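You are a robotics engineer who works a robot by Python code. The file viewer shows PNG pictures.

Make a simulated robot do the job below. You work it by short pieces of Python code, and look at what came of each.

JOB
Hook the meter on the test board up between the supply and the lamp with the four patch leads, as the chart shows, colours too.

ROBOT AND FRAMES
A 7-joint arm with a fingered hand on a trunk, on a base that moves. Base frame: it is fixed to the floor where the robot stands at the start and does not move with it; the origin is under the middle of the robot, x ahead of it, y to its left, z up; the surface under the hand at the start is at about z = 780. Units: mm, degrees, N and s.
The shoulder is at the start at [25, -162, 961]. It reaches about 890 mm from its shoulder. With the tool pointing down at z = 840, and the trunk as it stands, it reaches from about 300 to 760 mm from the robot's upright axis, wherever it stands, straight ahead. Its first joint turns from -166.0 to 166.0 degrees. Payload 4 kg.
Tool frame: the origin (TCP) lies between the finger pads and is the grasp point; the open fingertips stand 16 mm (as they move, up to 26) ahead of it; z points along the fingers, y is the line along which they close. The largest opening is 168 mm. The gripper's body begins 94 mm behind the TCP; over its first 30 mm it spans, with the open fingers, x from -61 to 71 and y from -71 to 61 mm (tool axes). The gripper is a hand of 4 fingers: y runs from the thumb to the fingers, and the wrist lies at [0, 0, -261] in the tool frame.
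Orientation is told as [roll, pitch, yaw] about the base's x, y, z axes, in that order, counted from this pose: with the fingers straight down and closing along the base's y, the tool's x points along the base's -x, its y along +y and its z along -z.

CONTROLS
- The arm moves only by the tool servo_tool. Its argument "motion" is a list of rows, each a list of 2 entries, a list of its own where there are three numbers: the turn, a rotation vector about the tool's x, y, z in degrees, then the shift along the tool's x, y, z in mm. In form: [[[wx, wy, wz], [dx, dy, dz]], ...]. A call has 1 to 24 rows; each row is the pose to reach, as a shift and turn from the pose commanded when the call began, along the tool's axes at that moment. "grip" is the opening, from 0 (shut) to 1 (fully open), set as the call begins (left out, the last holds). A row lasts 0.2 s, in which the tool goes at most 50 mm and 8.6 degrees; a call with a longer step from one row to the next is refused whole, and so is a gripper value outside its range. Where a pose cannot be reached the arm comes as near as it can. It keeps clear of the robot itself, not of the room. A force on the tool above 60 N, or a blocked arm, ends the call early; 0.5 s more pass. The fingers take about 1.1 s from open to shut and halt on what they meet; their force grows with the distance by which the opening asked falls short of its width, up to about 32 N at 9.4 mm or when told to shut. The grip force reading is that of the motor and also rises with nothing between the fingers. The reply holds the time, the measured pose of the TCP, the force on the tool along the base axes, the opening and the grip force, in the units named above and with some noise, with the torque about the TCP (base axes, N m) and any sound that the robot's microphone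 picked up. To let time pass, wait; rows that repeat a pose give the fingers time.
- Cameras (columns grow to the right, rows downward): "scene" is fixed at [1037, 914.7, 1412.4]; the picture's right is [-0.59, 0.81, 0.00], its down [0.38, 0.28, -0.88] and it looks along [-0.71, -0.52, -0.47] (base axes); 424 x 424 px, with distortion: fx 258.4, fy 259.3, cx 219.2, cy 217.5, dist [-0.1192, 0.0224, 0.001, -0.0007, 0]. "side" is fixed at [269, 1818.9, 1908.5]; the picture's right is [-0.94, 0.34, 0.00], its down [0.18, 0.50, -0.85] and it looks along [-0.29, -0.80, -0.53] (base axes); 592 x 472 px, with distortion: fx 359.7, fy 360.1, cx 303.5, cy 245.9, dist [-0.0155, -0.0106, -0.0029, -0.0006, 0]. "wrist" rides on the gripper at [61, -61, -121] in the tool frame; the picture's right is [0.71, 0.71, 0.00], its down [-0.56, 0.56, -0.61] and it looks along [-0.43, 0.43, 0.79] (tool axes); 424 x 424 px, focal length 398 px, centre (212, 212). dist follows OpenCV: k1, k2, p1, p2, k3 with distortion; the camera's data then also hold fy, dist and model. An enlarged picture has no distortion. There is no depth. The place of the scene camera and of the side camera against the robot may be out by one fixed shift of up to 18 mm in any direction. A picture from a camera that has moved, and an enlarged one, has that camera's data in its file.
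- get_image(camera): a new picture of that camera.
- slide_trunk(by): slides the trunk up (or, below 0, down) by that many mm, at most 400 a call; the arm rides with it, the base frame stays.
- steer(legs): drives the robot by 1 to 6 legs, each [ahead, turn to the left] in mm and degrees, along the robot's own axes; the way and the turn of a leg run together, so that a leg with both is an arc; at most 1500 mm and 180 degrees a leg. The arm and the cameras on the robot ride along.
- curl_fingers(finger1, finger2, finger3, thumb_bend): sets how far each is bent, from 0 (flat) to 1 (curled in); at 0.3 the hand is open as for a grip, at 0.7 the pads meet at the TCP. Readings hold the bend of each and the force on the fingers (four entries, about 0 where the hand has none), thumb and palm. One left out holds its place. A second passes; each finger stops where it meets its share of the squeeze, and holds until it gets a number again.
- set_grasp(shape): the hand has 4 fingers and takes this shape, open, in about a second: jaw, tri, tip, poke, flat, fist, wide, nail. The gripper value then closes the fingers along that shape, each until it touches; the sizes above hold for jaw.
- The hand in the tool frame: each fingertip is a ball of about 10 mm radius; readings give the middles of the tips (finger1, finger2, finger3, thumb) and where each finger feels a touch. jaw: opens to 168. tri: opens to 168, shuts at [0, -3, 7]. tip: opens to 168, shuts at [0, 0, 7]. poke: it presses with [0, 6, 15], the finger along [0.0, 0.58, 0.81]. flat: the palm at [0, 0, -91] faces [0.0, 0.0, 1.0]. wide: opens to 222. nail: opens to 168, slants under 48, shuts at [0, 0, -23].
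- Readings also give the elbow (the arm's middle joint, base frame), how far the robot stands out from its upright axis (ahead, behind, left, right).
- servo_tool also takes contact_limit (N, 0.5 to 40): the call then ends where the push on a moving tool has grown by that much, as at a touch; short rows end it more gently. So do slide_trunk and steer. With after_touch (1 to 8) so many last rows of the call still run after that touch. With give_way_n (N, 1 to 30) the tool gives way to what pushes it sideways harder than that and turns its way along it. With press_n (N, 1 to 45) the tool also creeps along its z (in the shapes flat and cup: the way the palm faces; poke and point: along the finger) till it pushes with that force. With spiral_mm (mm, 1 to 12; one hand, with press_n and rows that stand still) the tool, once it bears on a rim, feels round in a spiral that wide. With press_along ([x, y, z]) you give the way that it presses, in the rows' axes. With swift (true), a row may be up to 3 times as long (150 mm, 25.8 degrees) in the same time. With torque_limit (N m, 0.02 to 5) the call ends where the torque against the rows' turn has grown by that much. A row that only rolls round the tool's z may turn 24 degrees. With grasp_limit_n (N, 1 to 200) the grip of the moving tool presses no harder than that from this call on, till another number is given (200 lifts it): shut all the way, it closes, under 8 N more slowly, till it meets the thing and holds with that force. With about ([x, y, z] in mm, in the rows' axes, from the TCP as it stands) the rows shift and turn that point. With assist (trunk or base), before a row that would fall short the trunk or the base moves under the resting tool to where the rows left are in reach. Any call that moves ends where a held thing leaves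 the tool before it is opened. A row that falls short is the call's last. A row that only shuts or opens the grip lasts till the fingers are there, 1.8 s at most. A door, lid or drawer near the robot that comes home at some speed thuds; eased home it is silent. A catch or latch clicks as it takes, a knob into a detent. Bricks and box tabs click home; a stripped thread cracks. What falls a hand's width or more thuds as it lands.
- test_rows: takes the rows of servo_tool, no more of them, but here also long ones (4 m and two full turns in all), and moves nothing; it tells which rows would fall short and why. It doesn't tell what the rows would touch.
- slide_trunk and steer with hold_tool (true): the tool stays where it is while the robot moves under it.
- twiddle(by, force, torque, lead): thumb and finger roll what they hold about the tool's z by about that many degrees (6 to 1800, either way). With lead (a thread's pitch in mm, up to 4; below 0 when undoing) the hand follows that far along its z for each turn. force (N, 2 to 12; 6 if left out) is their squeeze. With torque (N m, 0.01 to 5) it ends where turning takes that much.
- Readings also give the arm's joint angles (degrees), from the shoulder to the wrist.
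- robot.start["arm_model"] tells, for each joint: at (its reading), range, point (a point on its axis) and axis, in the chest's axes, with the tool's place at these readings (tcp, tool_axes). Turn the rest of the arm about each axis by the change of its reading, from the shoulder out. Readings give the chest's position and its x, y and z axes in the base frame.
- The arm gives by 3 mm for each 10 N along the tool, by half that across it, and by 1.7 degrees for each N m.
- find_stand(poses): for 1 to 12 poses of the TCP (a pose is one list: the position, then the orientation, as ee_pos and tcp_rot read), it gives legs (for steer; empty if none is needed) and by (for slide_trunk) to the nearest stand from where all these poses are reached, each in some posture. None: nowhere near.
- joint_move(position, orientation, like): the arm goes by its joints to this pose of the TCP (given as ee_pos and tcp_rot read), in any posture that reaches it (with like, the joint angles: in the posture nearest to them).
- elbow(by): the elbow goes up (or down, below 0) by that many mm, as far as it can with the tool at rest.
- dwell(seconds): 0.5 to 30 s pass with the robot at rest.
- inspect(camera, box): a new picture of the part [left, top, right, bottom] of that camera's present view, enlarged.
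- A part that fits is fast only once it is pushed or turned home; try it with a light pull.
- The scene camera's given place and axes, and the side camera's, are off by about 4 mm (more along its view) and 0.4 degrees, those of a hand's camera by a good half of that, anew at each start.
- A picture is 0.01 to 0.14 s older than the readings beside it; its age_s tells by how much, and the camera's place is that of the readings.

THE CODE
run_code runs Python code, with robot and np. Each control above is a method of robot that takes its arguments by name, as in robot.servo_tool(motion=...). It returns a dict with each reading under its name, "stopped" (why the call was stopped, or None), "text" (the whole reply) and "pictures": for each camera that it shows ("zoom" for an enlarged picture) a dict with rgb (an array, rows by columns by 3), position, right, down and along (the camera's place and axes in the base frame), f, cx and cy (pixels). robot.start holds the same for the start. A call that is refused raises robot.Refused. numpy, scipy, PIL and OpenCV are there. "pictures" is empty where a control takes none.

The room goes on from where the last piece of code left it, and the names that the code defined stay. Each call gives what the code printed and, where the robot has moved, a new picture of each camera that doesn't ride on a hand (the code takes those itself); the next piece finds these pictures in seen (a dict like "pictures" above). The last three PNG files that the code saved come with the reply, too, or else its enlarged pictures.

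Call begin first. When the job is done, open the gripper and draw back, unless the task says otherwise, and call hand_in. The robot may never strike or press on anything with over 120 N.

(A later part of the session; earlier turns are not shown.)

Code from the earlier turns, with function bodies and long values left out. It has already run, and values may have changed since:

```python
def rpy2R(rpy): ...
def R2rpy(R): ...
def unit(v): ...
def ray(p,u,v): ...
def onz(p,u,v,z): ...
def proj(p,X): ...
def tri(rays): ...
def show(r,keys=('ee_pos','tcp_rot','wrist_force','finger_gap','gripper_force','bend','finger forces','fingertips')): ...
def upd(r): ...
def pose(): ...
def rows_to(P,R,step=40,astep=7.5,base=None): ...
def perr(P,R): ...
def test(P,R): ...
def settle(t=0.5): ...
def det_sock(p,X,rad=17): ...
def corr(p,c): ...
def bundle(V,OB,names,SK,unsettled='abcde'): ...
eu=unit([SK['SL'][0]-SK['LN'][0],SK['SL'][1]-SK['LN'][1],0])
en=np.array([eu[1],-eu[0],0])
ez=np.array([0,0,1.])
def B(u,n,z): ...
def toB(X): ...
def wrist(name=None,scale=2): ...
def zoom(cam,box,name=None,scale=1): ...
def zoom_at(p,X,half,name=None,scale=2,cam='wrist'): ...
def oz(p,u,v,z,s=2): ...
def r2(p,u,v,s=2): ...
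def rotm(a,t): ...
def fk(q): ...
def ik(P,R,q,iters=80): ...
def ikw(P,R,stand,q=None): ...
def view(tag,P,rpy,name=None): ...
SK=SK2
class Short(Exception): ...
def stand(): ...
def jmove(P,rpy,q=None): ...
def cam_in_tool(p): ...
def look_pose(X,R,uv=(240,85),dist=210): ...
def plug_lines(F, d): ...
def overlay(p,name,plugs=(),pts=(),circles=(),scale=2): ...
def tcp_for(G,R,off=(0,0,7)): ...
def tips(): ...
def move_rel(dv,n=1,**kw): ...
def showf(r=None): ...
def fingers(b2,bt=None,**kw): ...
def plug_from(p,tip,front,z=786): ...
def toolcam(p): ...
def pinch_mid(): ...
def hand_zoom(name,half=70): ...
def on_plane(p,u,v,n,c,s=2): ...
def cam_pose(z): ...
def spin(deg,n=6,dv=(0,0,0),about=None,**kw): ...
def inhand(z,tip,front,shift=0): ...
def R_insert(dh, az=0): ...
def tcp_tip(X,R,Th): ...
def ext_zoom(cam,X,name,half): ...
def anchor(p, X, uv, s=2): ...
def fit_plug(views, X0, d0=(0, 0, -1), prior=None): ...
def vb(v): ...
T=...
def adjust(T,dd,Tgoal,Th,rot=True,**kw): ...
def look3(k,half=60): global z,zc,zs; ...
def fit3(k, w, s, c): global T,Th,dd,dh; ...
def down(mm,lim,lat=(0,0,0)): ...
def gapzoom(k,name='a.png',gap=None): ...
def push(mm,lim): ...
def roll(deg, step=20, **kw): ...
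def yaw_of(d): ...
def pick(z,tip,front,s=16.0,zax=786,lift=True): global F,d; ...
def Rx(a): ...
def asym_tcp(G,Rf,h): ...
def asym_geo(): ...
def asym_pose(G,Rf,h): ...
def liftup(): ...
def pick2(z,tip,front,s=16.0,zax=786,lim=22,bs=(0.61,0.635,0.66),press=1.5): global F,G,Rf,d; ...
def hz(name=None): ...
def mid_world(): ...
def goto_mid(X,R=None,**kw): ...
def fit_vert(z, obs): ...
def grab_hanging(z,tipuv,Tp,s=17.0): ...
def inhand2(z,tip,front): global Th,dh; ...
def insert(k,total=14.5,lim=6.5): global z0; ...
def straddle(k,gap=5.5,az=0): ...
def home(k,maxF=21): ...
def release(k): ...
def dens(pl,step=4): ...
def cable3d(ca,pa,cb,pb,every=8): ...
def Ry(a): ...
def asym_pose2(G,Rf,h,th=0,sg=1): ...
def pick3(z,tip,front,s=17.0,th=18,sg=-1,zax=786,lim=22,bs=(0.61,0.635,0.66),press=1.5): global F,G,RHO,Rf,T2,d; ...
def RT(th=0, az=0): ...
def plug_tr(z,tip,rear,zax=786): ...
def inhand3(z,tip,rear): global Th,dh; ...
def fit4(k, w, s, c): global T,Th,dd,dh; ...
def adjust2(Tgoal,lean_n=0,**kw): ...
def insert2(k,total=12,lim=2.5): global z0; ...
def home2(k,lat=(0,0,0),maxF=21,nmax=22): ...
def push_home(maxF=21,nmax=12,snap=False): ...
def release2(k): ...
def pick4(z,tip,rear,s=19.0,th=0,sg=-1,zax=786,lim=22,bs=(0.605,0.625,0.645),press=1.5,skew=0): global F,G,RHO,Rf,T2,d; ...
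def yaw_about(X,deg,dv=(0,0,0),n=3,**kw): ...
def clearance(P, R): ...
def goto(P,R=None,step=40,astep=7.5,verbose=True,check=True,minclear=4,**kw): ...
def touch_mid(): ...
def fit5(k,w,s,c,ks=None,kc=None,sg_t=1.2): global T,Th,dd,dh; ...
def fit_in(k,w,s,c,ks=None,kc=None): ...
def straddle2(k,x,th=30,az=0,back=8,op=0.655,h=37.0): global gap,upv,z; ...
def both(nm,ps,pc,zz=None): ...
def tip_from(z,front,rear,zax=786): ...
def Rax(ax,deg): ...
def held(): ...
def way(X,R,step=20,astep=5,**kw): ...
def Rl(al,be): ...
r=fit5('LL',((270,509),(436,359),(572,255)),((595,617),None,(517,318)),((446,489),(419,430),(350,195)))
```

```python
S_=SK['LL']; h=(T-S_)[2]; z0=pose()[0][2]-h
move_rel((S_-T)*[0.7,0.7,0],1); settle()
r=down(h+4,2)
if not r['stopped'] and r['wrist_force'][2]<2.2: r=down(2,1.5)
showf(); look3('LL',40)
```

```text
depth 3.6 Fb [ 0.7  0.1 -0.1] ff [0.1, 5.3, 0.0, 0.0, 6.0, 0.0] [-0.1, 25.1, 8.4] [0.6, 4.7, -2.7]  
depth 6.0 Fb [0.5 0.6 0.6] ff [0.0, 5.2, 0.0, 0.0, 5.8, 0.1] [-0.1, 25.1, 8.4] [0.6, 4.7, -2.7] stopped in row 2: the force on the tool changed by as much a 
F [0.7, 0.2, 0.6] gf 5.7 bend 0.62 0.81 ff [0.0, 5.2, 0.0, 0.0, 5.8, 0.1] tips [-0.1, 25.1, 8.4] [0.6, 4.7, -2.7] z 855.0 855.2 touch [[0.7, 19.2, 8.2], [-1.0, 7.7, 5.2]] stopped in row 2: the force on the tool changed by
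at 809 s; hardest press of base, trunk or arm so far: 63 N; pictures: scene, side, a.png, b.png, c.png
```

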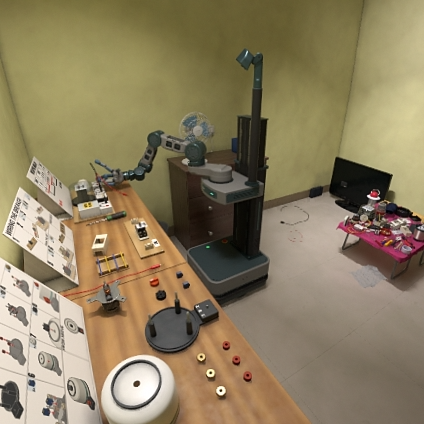

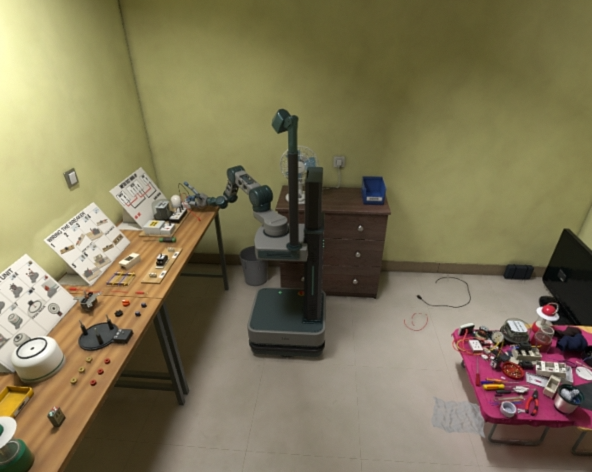

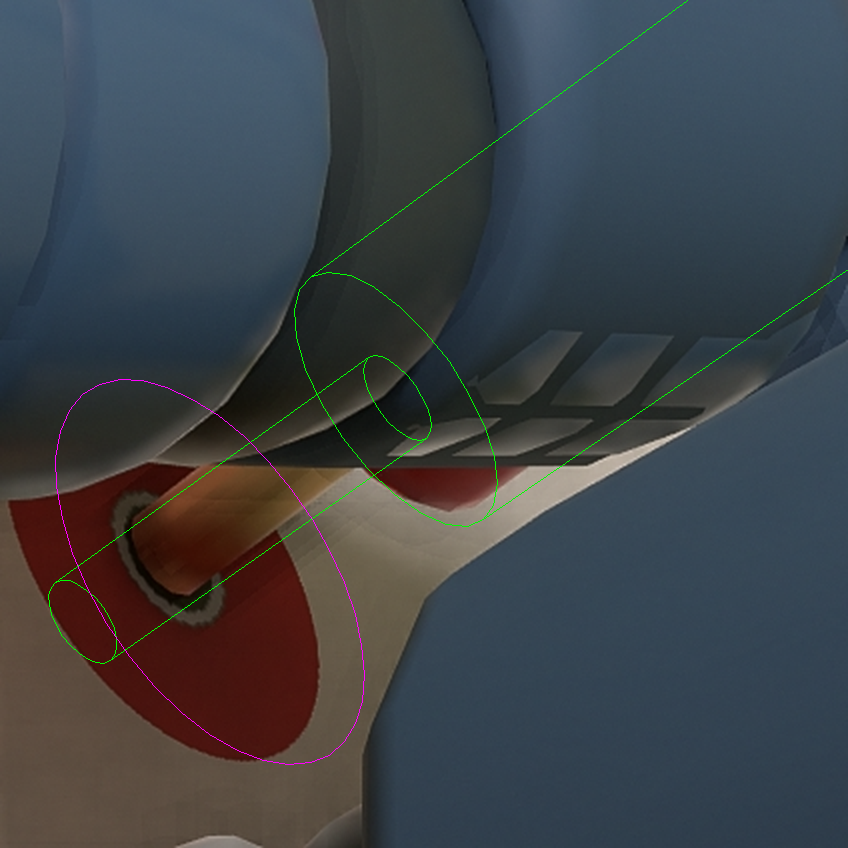

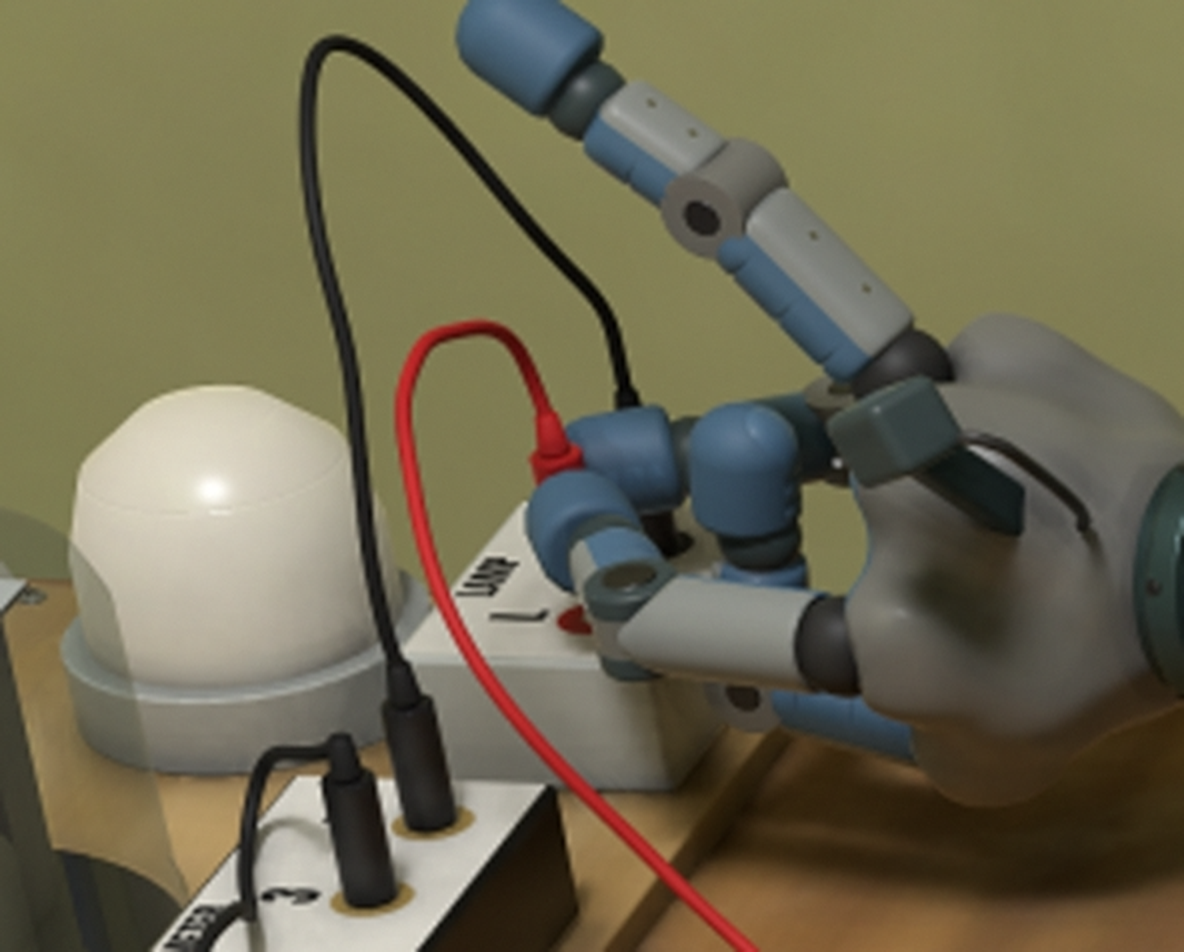

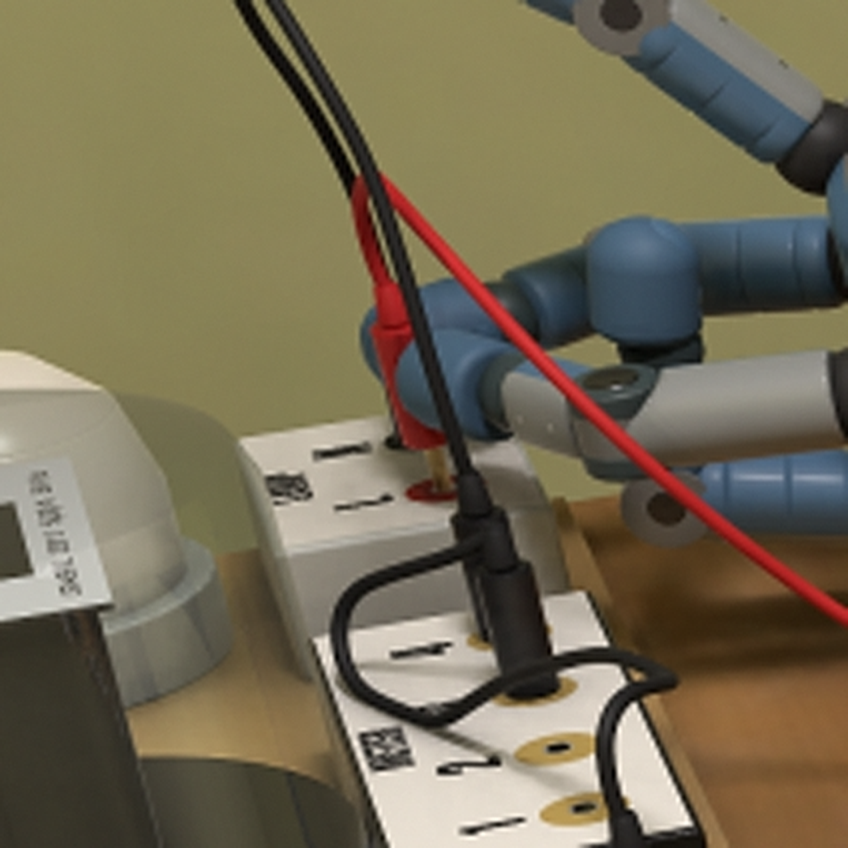

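```python
r=down(2,1.5); showf()
```

```text
depth 6.0 Fb [ 0.8 -0.8  1.3] ff [0.0, 5.2, 0.1, 0.0, 5.8, 0.0] [-0.1, 25.1, 8.4] [0.6, 4.7, -2.7] stopped in row 2: the force on the tool changed by as much a 
F [-0.4, 1.0, 1.3] gf 5.7 bend 0.62 0.81 ff [0.0, 5.2, 0.1, 0.0, 5.8, 0.0] tips [-0.1, 25.1, 8.4] [0.6, 4.7, -2.7] z 855.1 855.2 touch [[0.1, 17.5, 8.8], [-0.9, 8.0, 5.6]] stopped in row 2: the force on the tool changed by
at 810 s; hardest press of base, trunk or arm so far: 63 N; pictures: scene, side
```

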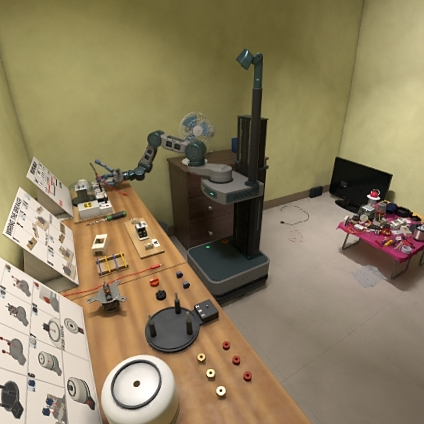

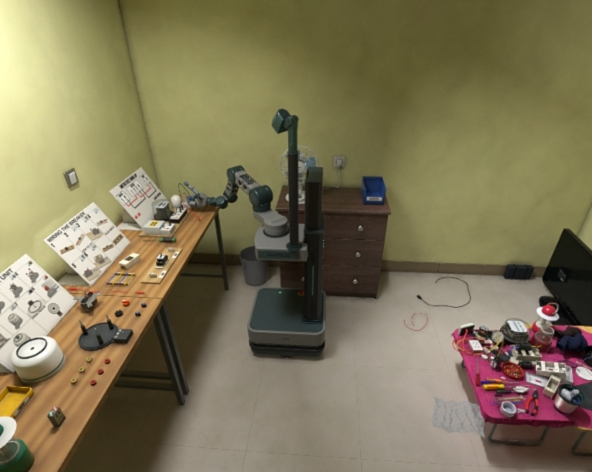

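```python
fingers(0.60,0.72); settle(0.6); showf(); look3('LL',60)
```

```text
F [0.1, -0.4, -0.1] gf 0.2 bend 0.6 0.71 ff [0.0, 0.1, 0.0, 0.0, 0.1, 0.0] tips [-0.4, 31.0, 6.6] [0.1, -7.5, 6.3] z 854.6 853.5 touch [] 
F [-0.7, 0.2, -0.1] gf 0.1 bend 0.6 0.72 ff [0.0, 0.1, 0.0, 0.0, 0.0, 0.1] tips [-0.4, 31.0, 6.6] [-0.2, -7.6, 5.3] z 854.5 853.1 touch []
at 812 s; hardest press of base, trunk or arm so far: 63 N; pictures: scene, side, a.png, b.png, c.png
```

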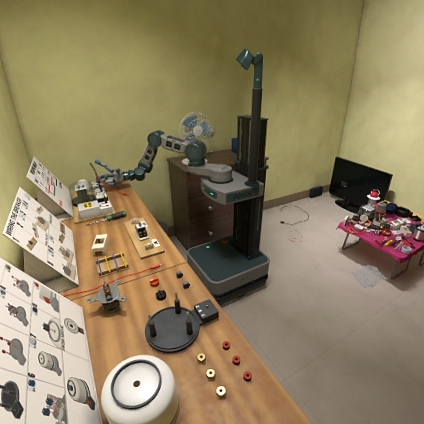

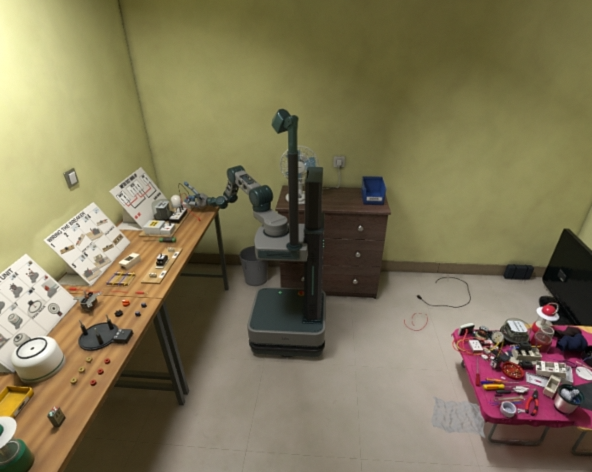

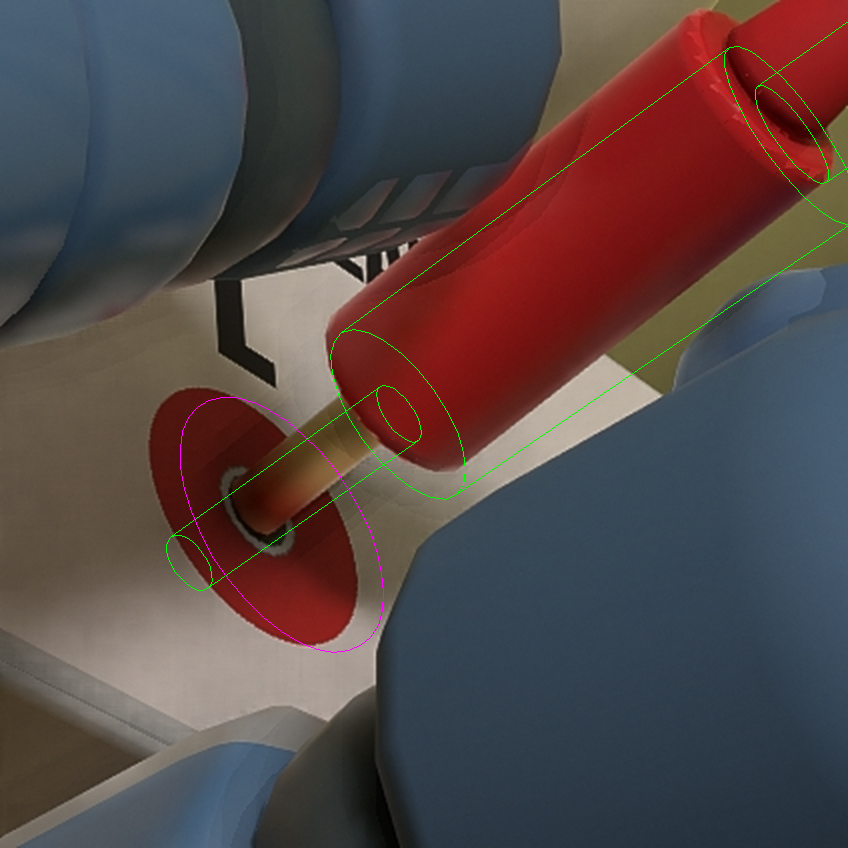

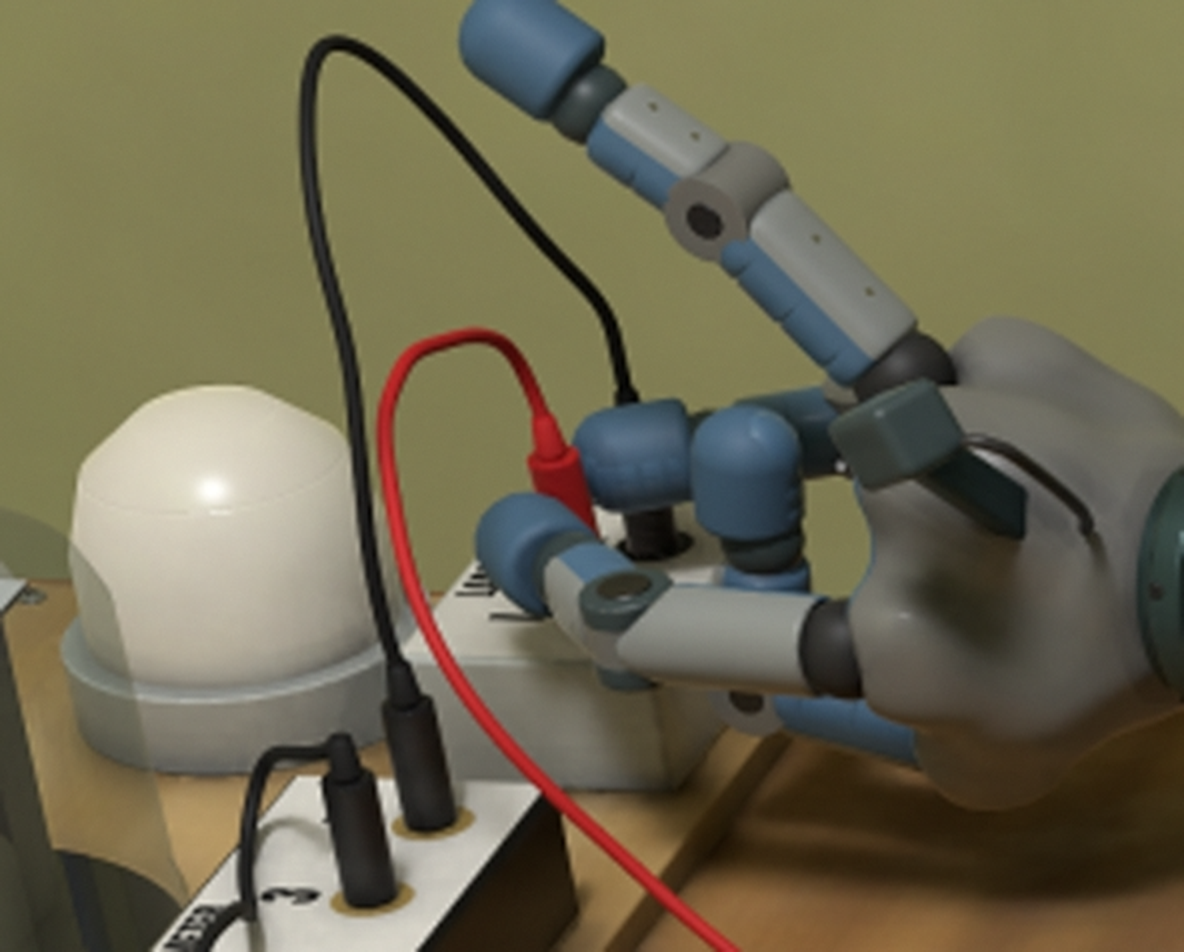

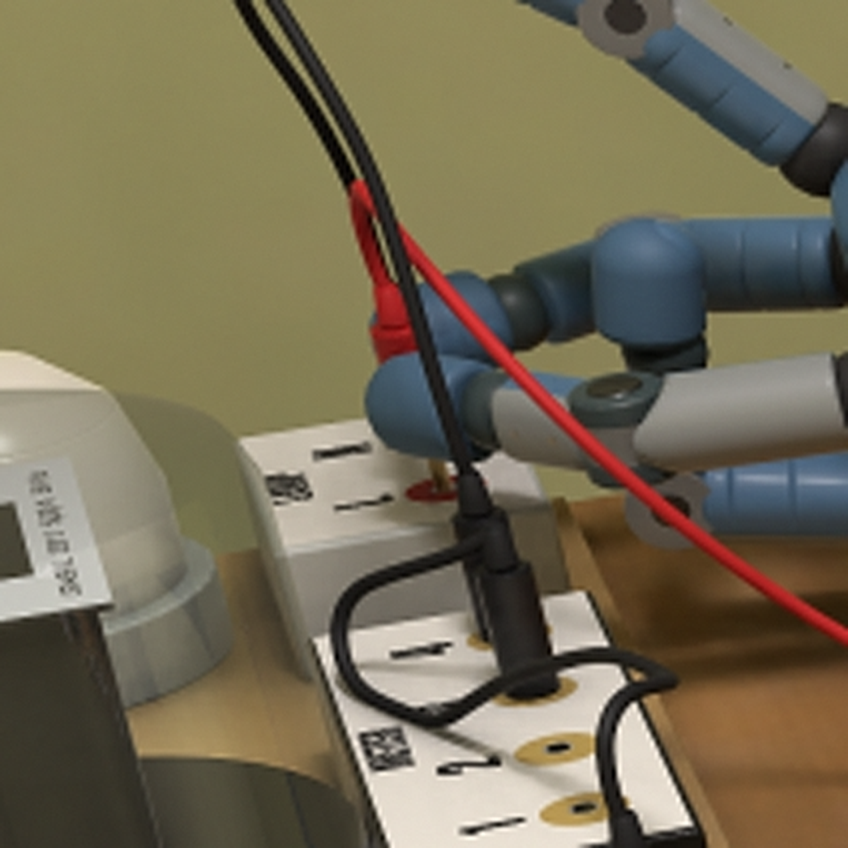

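```python
x=fit_in('LL',((256,511),[(395,394),(760,95)]),((595,617),(541,412)),((446,489),(386,284)))
R=pose()[1]
move_rel(-12*unit(R[:,2]*[1,1,0])+2*ez,3,contact_limit=3); showf()
straddle2('LL',x,az=-10)
```

```text
top leans (u,n) deg [3.8 2.6] depth 3.6 rms 0.25
F [-0.6, 0.9, -0.4] gf 0.1 bend 0.6 0.72 ff [0.0, 0.0, 0.0, 0.0, 0.0, 0.1] tips [-0.4, 31.0, 6.6] [-0.2, -7.6, 5.3] z 857.6 856.2 touch [] 
F [-0.4, -0.8, 0.5] gf 0.0 bend 0.65 0.65 ff [0.1, 0.1, 0.1, 0.0, 0.1, 0.0] tips [-0.8, 21.0, 7.3] [0.3, -19.9, 7.1] z 857.4 856.7 touch [] 
goto [ 241.9 -611.1  878.7] err [-1.1 -0.1 -2.5] 0.4 F [-1.1, 0.1, 0.4] q [41.2, 3.0, 40.9, 97.9, -29.9, -12.4, 64.6] 
goto [ 248.5 -615.6  878.7] err [ 0.3  0.2 -0.4] 0.4 F [0.2, -0.5, -0.1] q [40.5, 3.0, 41.8, 96.4, -28.6, -12.2, 65.4] 
F [-0.1, 0.2, 0.1] gf 0.1 bend 0.65 0.65 ff [0.0, 0.0, 0.0, 0.0, 0.1, 0.1] tips [-0.8, 21.0, 7.3] [0.3, -19.9, 7.1] z 874.8 875.6 touch [] 
mid-target [-0.9 -0.3  0. ] mid-socket [ 2.5  2.  51.3]
at 818 s; hardest press of base, trunk or arm so far: 63 N; pictures: scene, side, a.png, b.png, c.png
```

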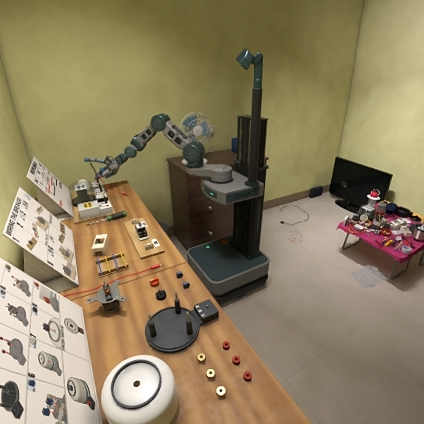

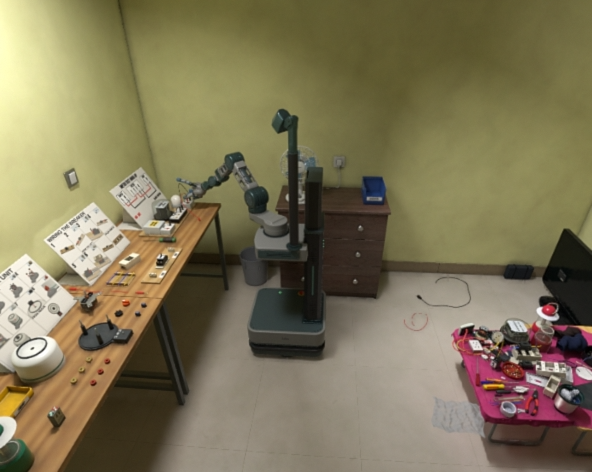

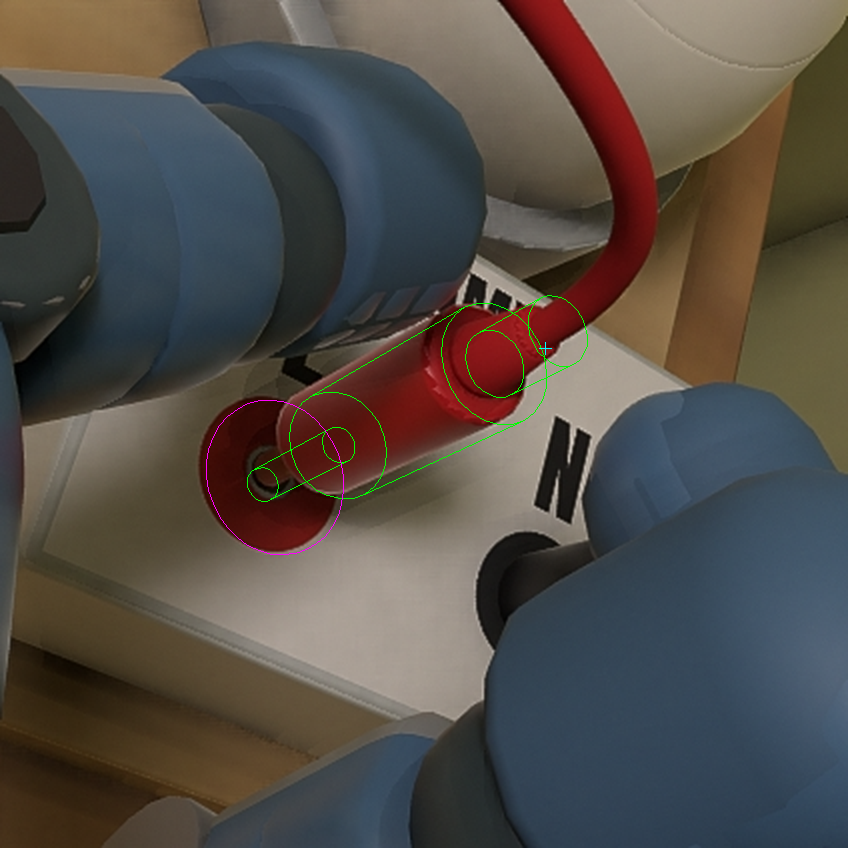

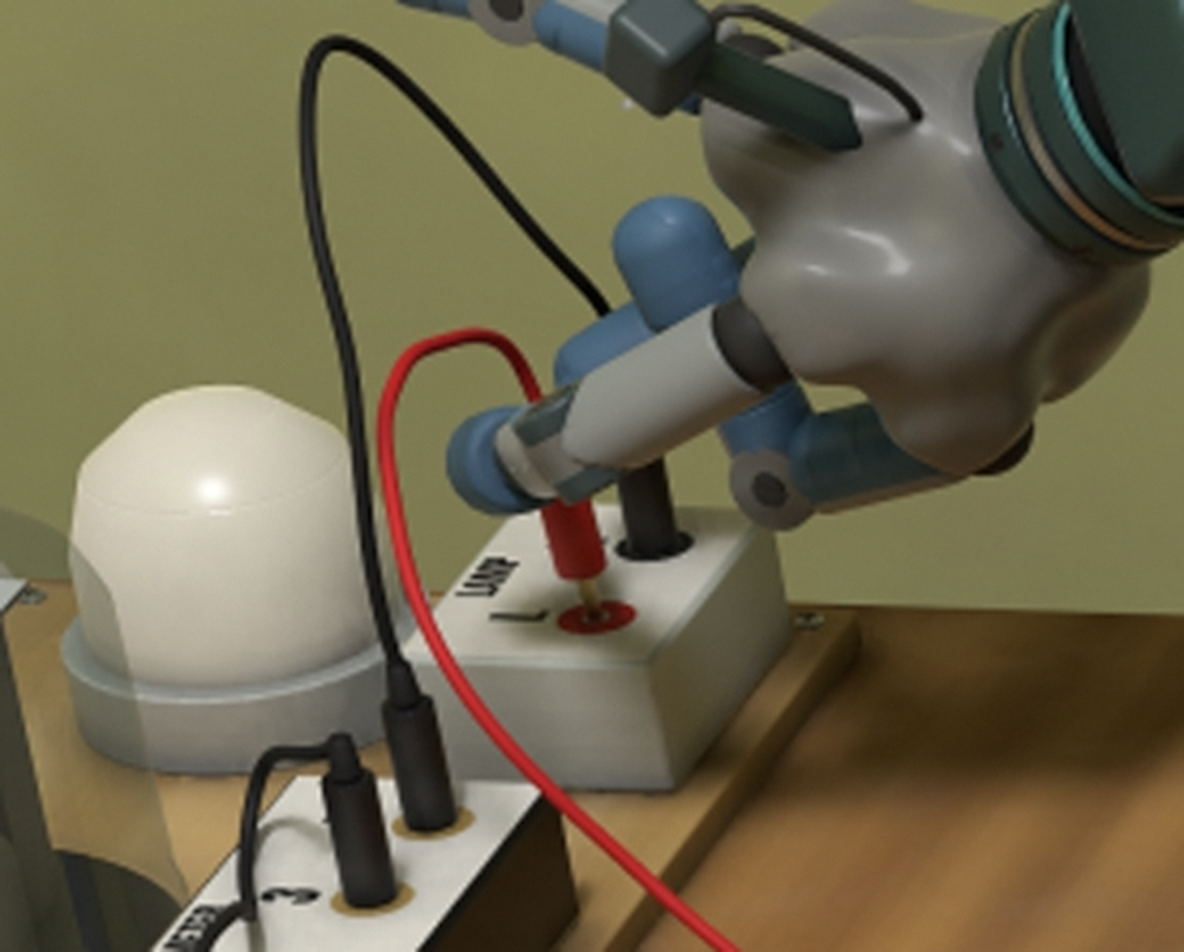

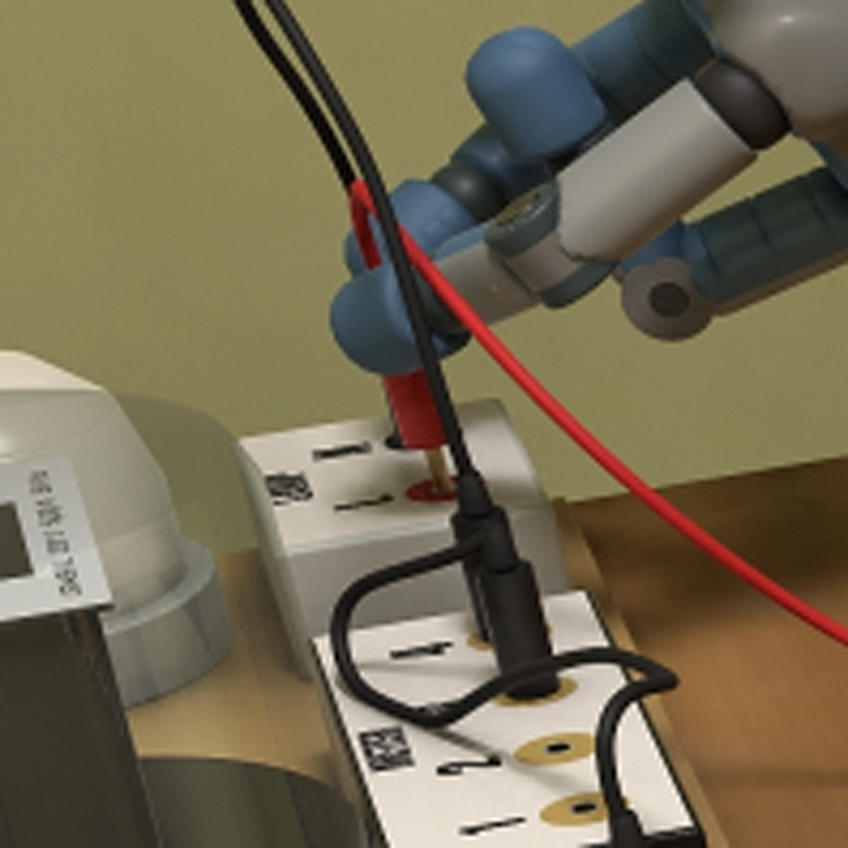

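```python
upd(robot.servo_tool(motion=[[[0,0,0],[0,0,0]]],grasp_limit_n=200))
fingers(0.70); settle(0.5); showf()
move_rel(-1.8*eu-1.5*en,2); settle(); showf()
sn=push_home(nmax=18)
```

```text
F [0.4, -0.4, 0.5] gf 4.7 bend 0.7 0.69 ff [0.0, 4.8, 0.0, 0.0, 4.9, 0.0] tips [0.1, 9.0, 6.6] [0.1, -11.8, 7.2] z 876.0 875.5 touch [[-1.5, 1.4, 9.2], [-0.5, -4.0, 7.5]] 
F [-0.3, 0.6, -0.1] gf 5.2 bend 0.7 0.69 ff [0.0, 4.8, 0.0, 0.1, 4.9, 0.0] tips [0.8, 9.4, 7.0] [0.0, -10.2, 6.6] z 876.2 875.5 touch [[-1.1, 3.8, 9.0], [-0.1, -2.9, 8.4]] 
F [0.5, -0.5, 0.5] gf 4.6 bend 0.7 0.69 ff [0.0, 4.5, 0.0, 0.0, 4.9, 0.0] tips [0.8, 9.4, 7.0] [0.0, -10.2, 6.6] z 876.0 875.3 touch [[-0.5, 2.7, 7.9], [-0.7, -3.4, 7.3]] 
tipz 51.1 50.5 Fb [-0.1 -0.2  2.1] ff [0.0, 4.9, 0.1, 0.1, 5.3, 0.1] [0.8, 9.4, 7.0] [0.0, -10.2, 6.6]  []
tipz 50.9 50.3 Fb [0.1 0.6 3.2] ff [0.0, 5.1, 0.0, 0.1, 5.5, 0.0] [0.8, 9.4, 7.0] [0.0, -10.2, 6.6]  []
tipz 46.5 45.9 Fb [0.4 0.1 3.2] ff [0.0, 5.2, 0.1, 0.1, 5.4, 0.0] [0.8, 9.4, 7.0] [0.0, -10.2, 6.6]  []
tipz 44.9 44.2 Fb [-0.8 -0.6  2.2] ff [0.1, 5.1, 0.0, 0.1, 5.6, 0.1] [0.8, 9.4, 7.0] [0.0, -10.2, 6.6]  []
tipz 44.4 43.7 Fb [-0.2 -0.5  3.8] ff [0.0, 5.5, 0.1, 0.0, 5.6, 0.0] [0.8, 9.4, 7.0] [0.0, -10.2, 6.6]  []
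tipz 44.7 44.1 Fb [0.2 0.5 4.7] ff [0.0, 5.7, 0.0, 0.0, 5.9, 0.1] [0.8, 9.4, 7.0] [0.0, -10.2, 6.6]  []
tipz 43.7 43.1 Fb [-0.2  0.6  8. ] ff [0.0, 6.2, 0.1, 0.0, 6.4, 0.0] [0.8, 9.4, 7.0] [0.0, -10.2, 6.6]  []
tipz 39.9 39.3 Fb [ 2.1 -1.5  8.4] ff [0.1, 4.1, 0.0, 0.0, 6.7, 0.1] [-0.1, 11.0, 7.6] [-0.2, -9.9, 8.3]  []
tipz 39.5 40.2 Fb [ 1.1 -0.6 10.8] ff [0.0, 6.1, 0.0, 0.1, 9.2, 0.1] [0.2, 11.0, 7.1] [0.8, -10.5, 6.4]  []
tipz 37.1 37.9 Fb [0.4 0.1 9.4] ff [0.0, 5.7, 0.0, 0.1, 8.2, 0.1] [0.2, 11.0, 7.1] [0.8, -10.5, 6.4]  ['heard: snap']
tipz 37.8 38.6 Fb [ 0.4 -0.2 10.2] ff [0.0, 6.1, 0.0, 0.0, 9.0, 0.0] [0.2, 11.0, 7.1] [0.8, -10.5, 6.4]  []
tipz 37.6 38.4 Fb [ 0.8 -0.4 11.9] ff [0.1, 6.4, 0.1, 0.1, 9.6, 0.1] [0.2, 11.0, 7.1] [0.8, -10.5, 6.4]  []
tipz 36.8 36.8 Fb [ 1.4 -2.5 17.8] ff [0.0, 8.9, 0.1, 0.1, 11.0, 0.0] [0.1, 9.5, 8.4] [-0.4, -10.6, 7.2]  []
SNAP True
at 832 s; hardest press of base, trunk or arm so far: 63 N; pictures: scene, side
```

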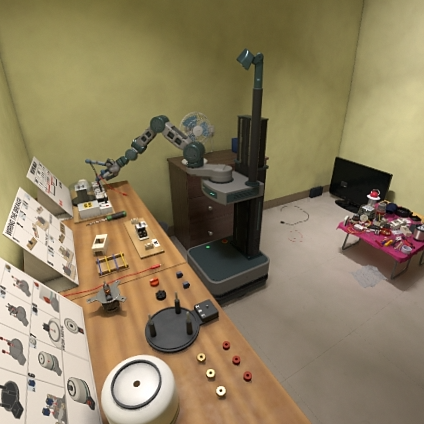

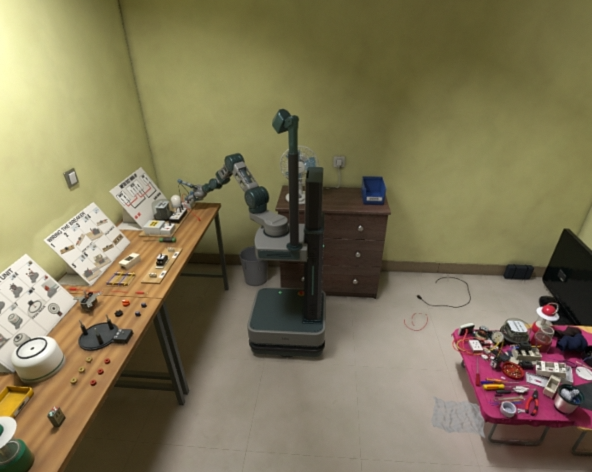

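```python
release2('LL')
```

```text
F [-0.1, 0.4, 0.9] gf 0.1 bend 0.64 0.64 ff [0.1, 0.0, 0.1, 0.0, 0.1, 0.0] tips [-0.7, 22.3, 7.2] [-0.1, -22.7, 7.0] z 856.3 856.8 touch [] 
F [-0.5, 0.3, -0.5] gf 0.1 bend 0.64 0.64 ff [0.0, 0.0, 0.1, 0.0, 0.2, 0.0] tips [-0.7, 22.3, 7.2] [0.0, -21.9, 7.8] z 866.1 866.3 touch []
at 836 s; hardest press of base, trunk or arm so far: 63 N; pictures: scene, side, a.png, b.png, c.png
```

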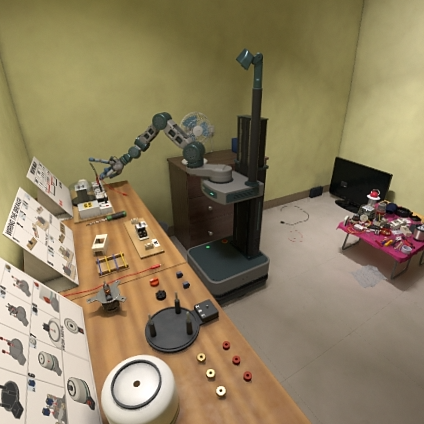

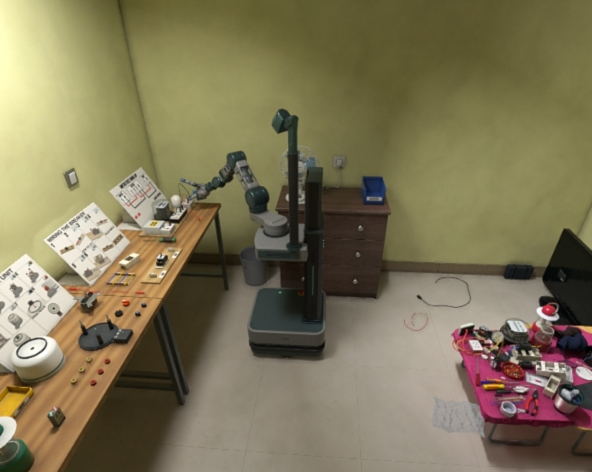

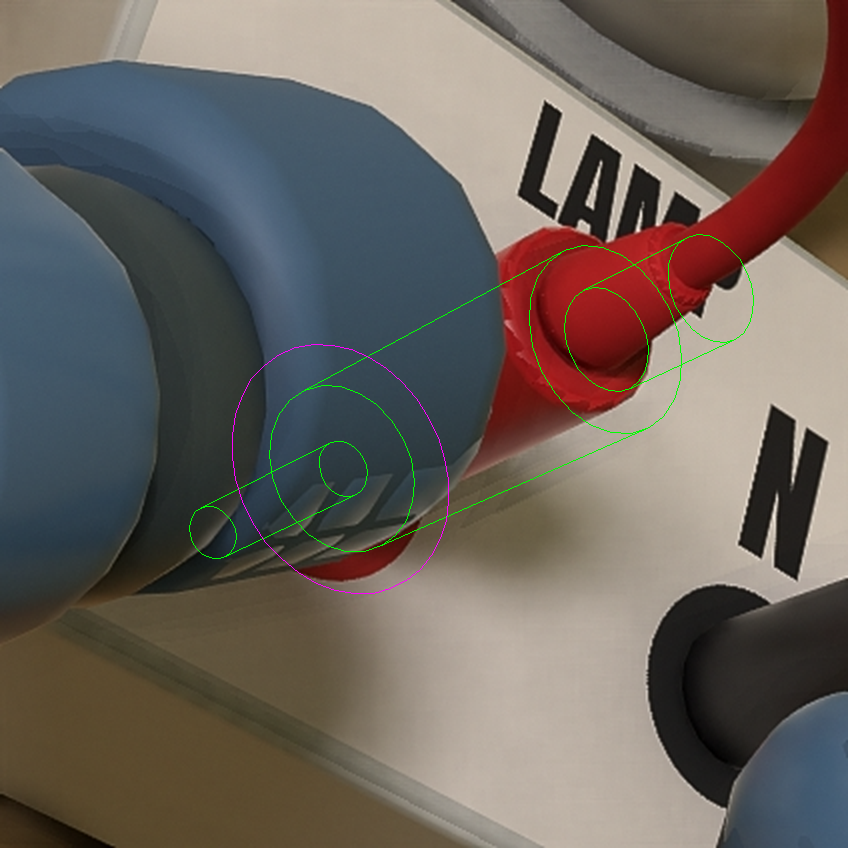

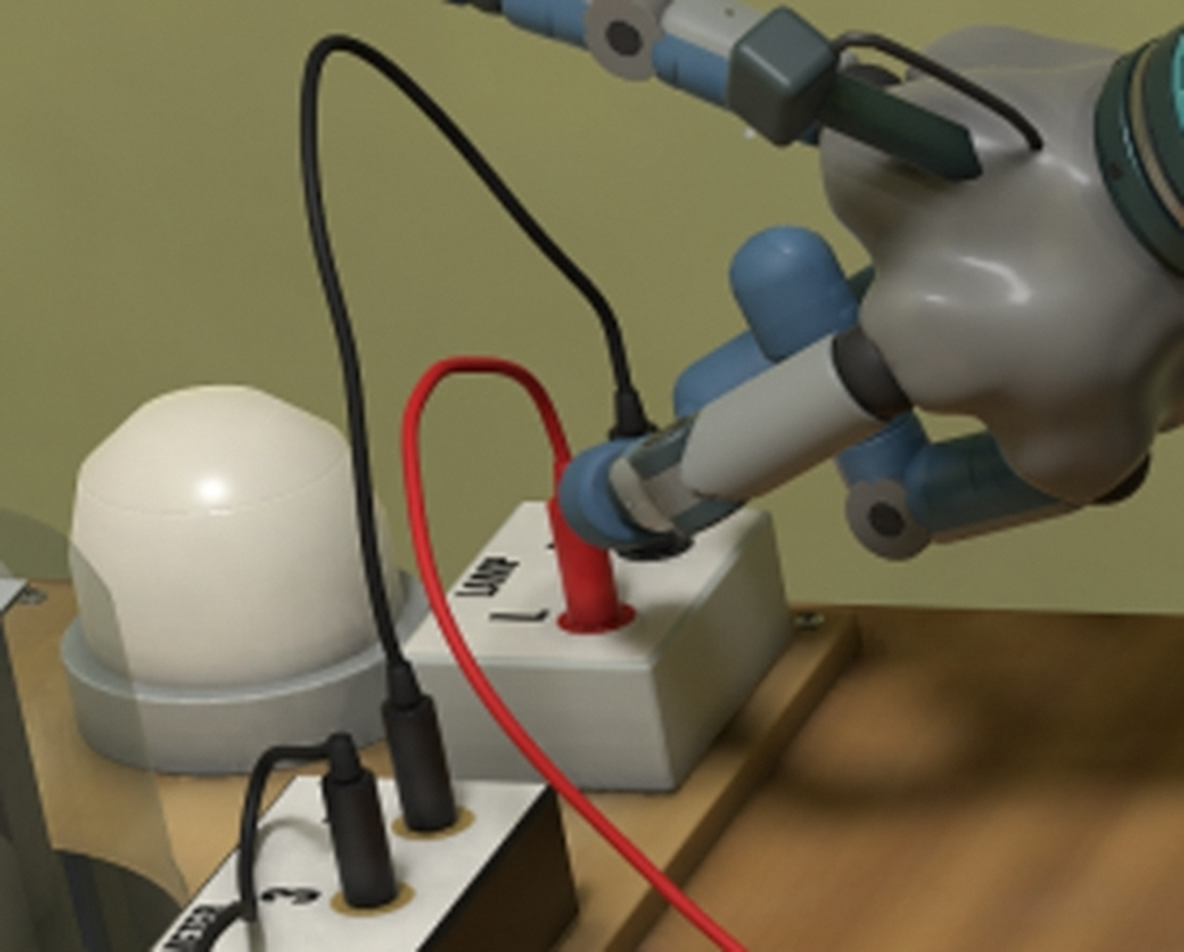

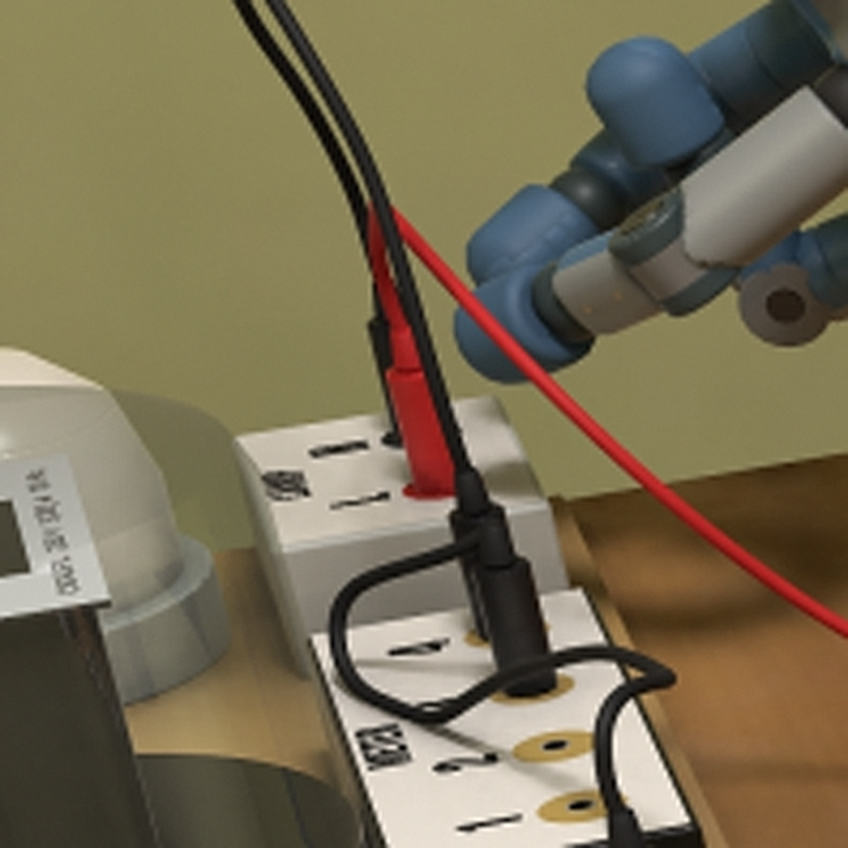

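```python
move_rel(-50*en+40*ez,5,contact_limit=5); showf()
move_rel(-30*en+70*ez,4); showf(); settle()
gapzoom('LL',gap=0.0)
ext_zoom('side',B(-60,-90,820),'b.png',30); ext_zoom('scene',B(-60,-90,820),'c.png',30)
```

```text
F [0.7, 0.6, -0.3] gf 0.1 bend 0.64 0.64 ff [0.0, 0.0, 0.0, 0.0, 0.0, 0.1] tips [-0.7, 22.3, 7.2] [0.0, -21.9, 7.8] z 906.0 906.2 touch [] 
F [-0.6, -0.1, 0.2] gf 0.0 bend 0.64 0.64 ff [0.1, 0.0, 0.0, 0.1, 0.1, 0.1] tips [-0.7, 22.3, 7.2] [0.0, -21.9, 7.8] z 977.2 977.4 touch [] 
at 841 s; hardest press of base, trunk or arm so far: 63 N; pictures: scene, side, a.png, b.png, c.png
```

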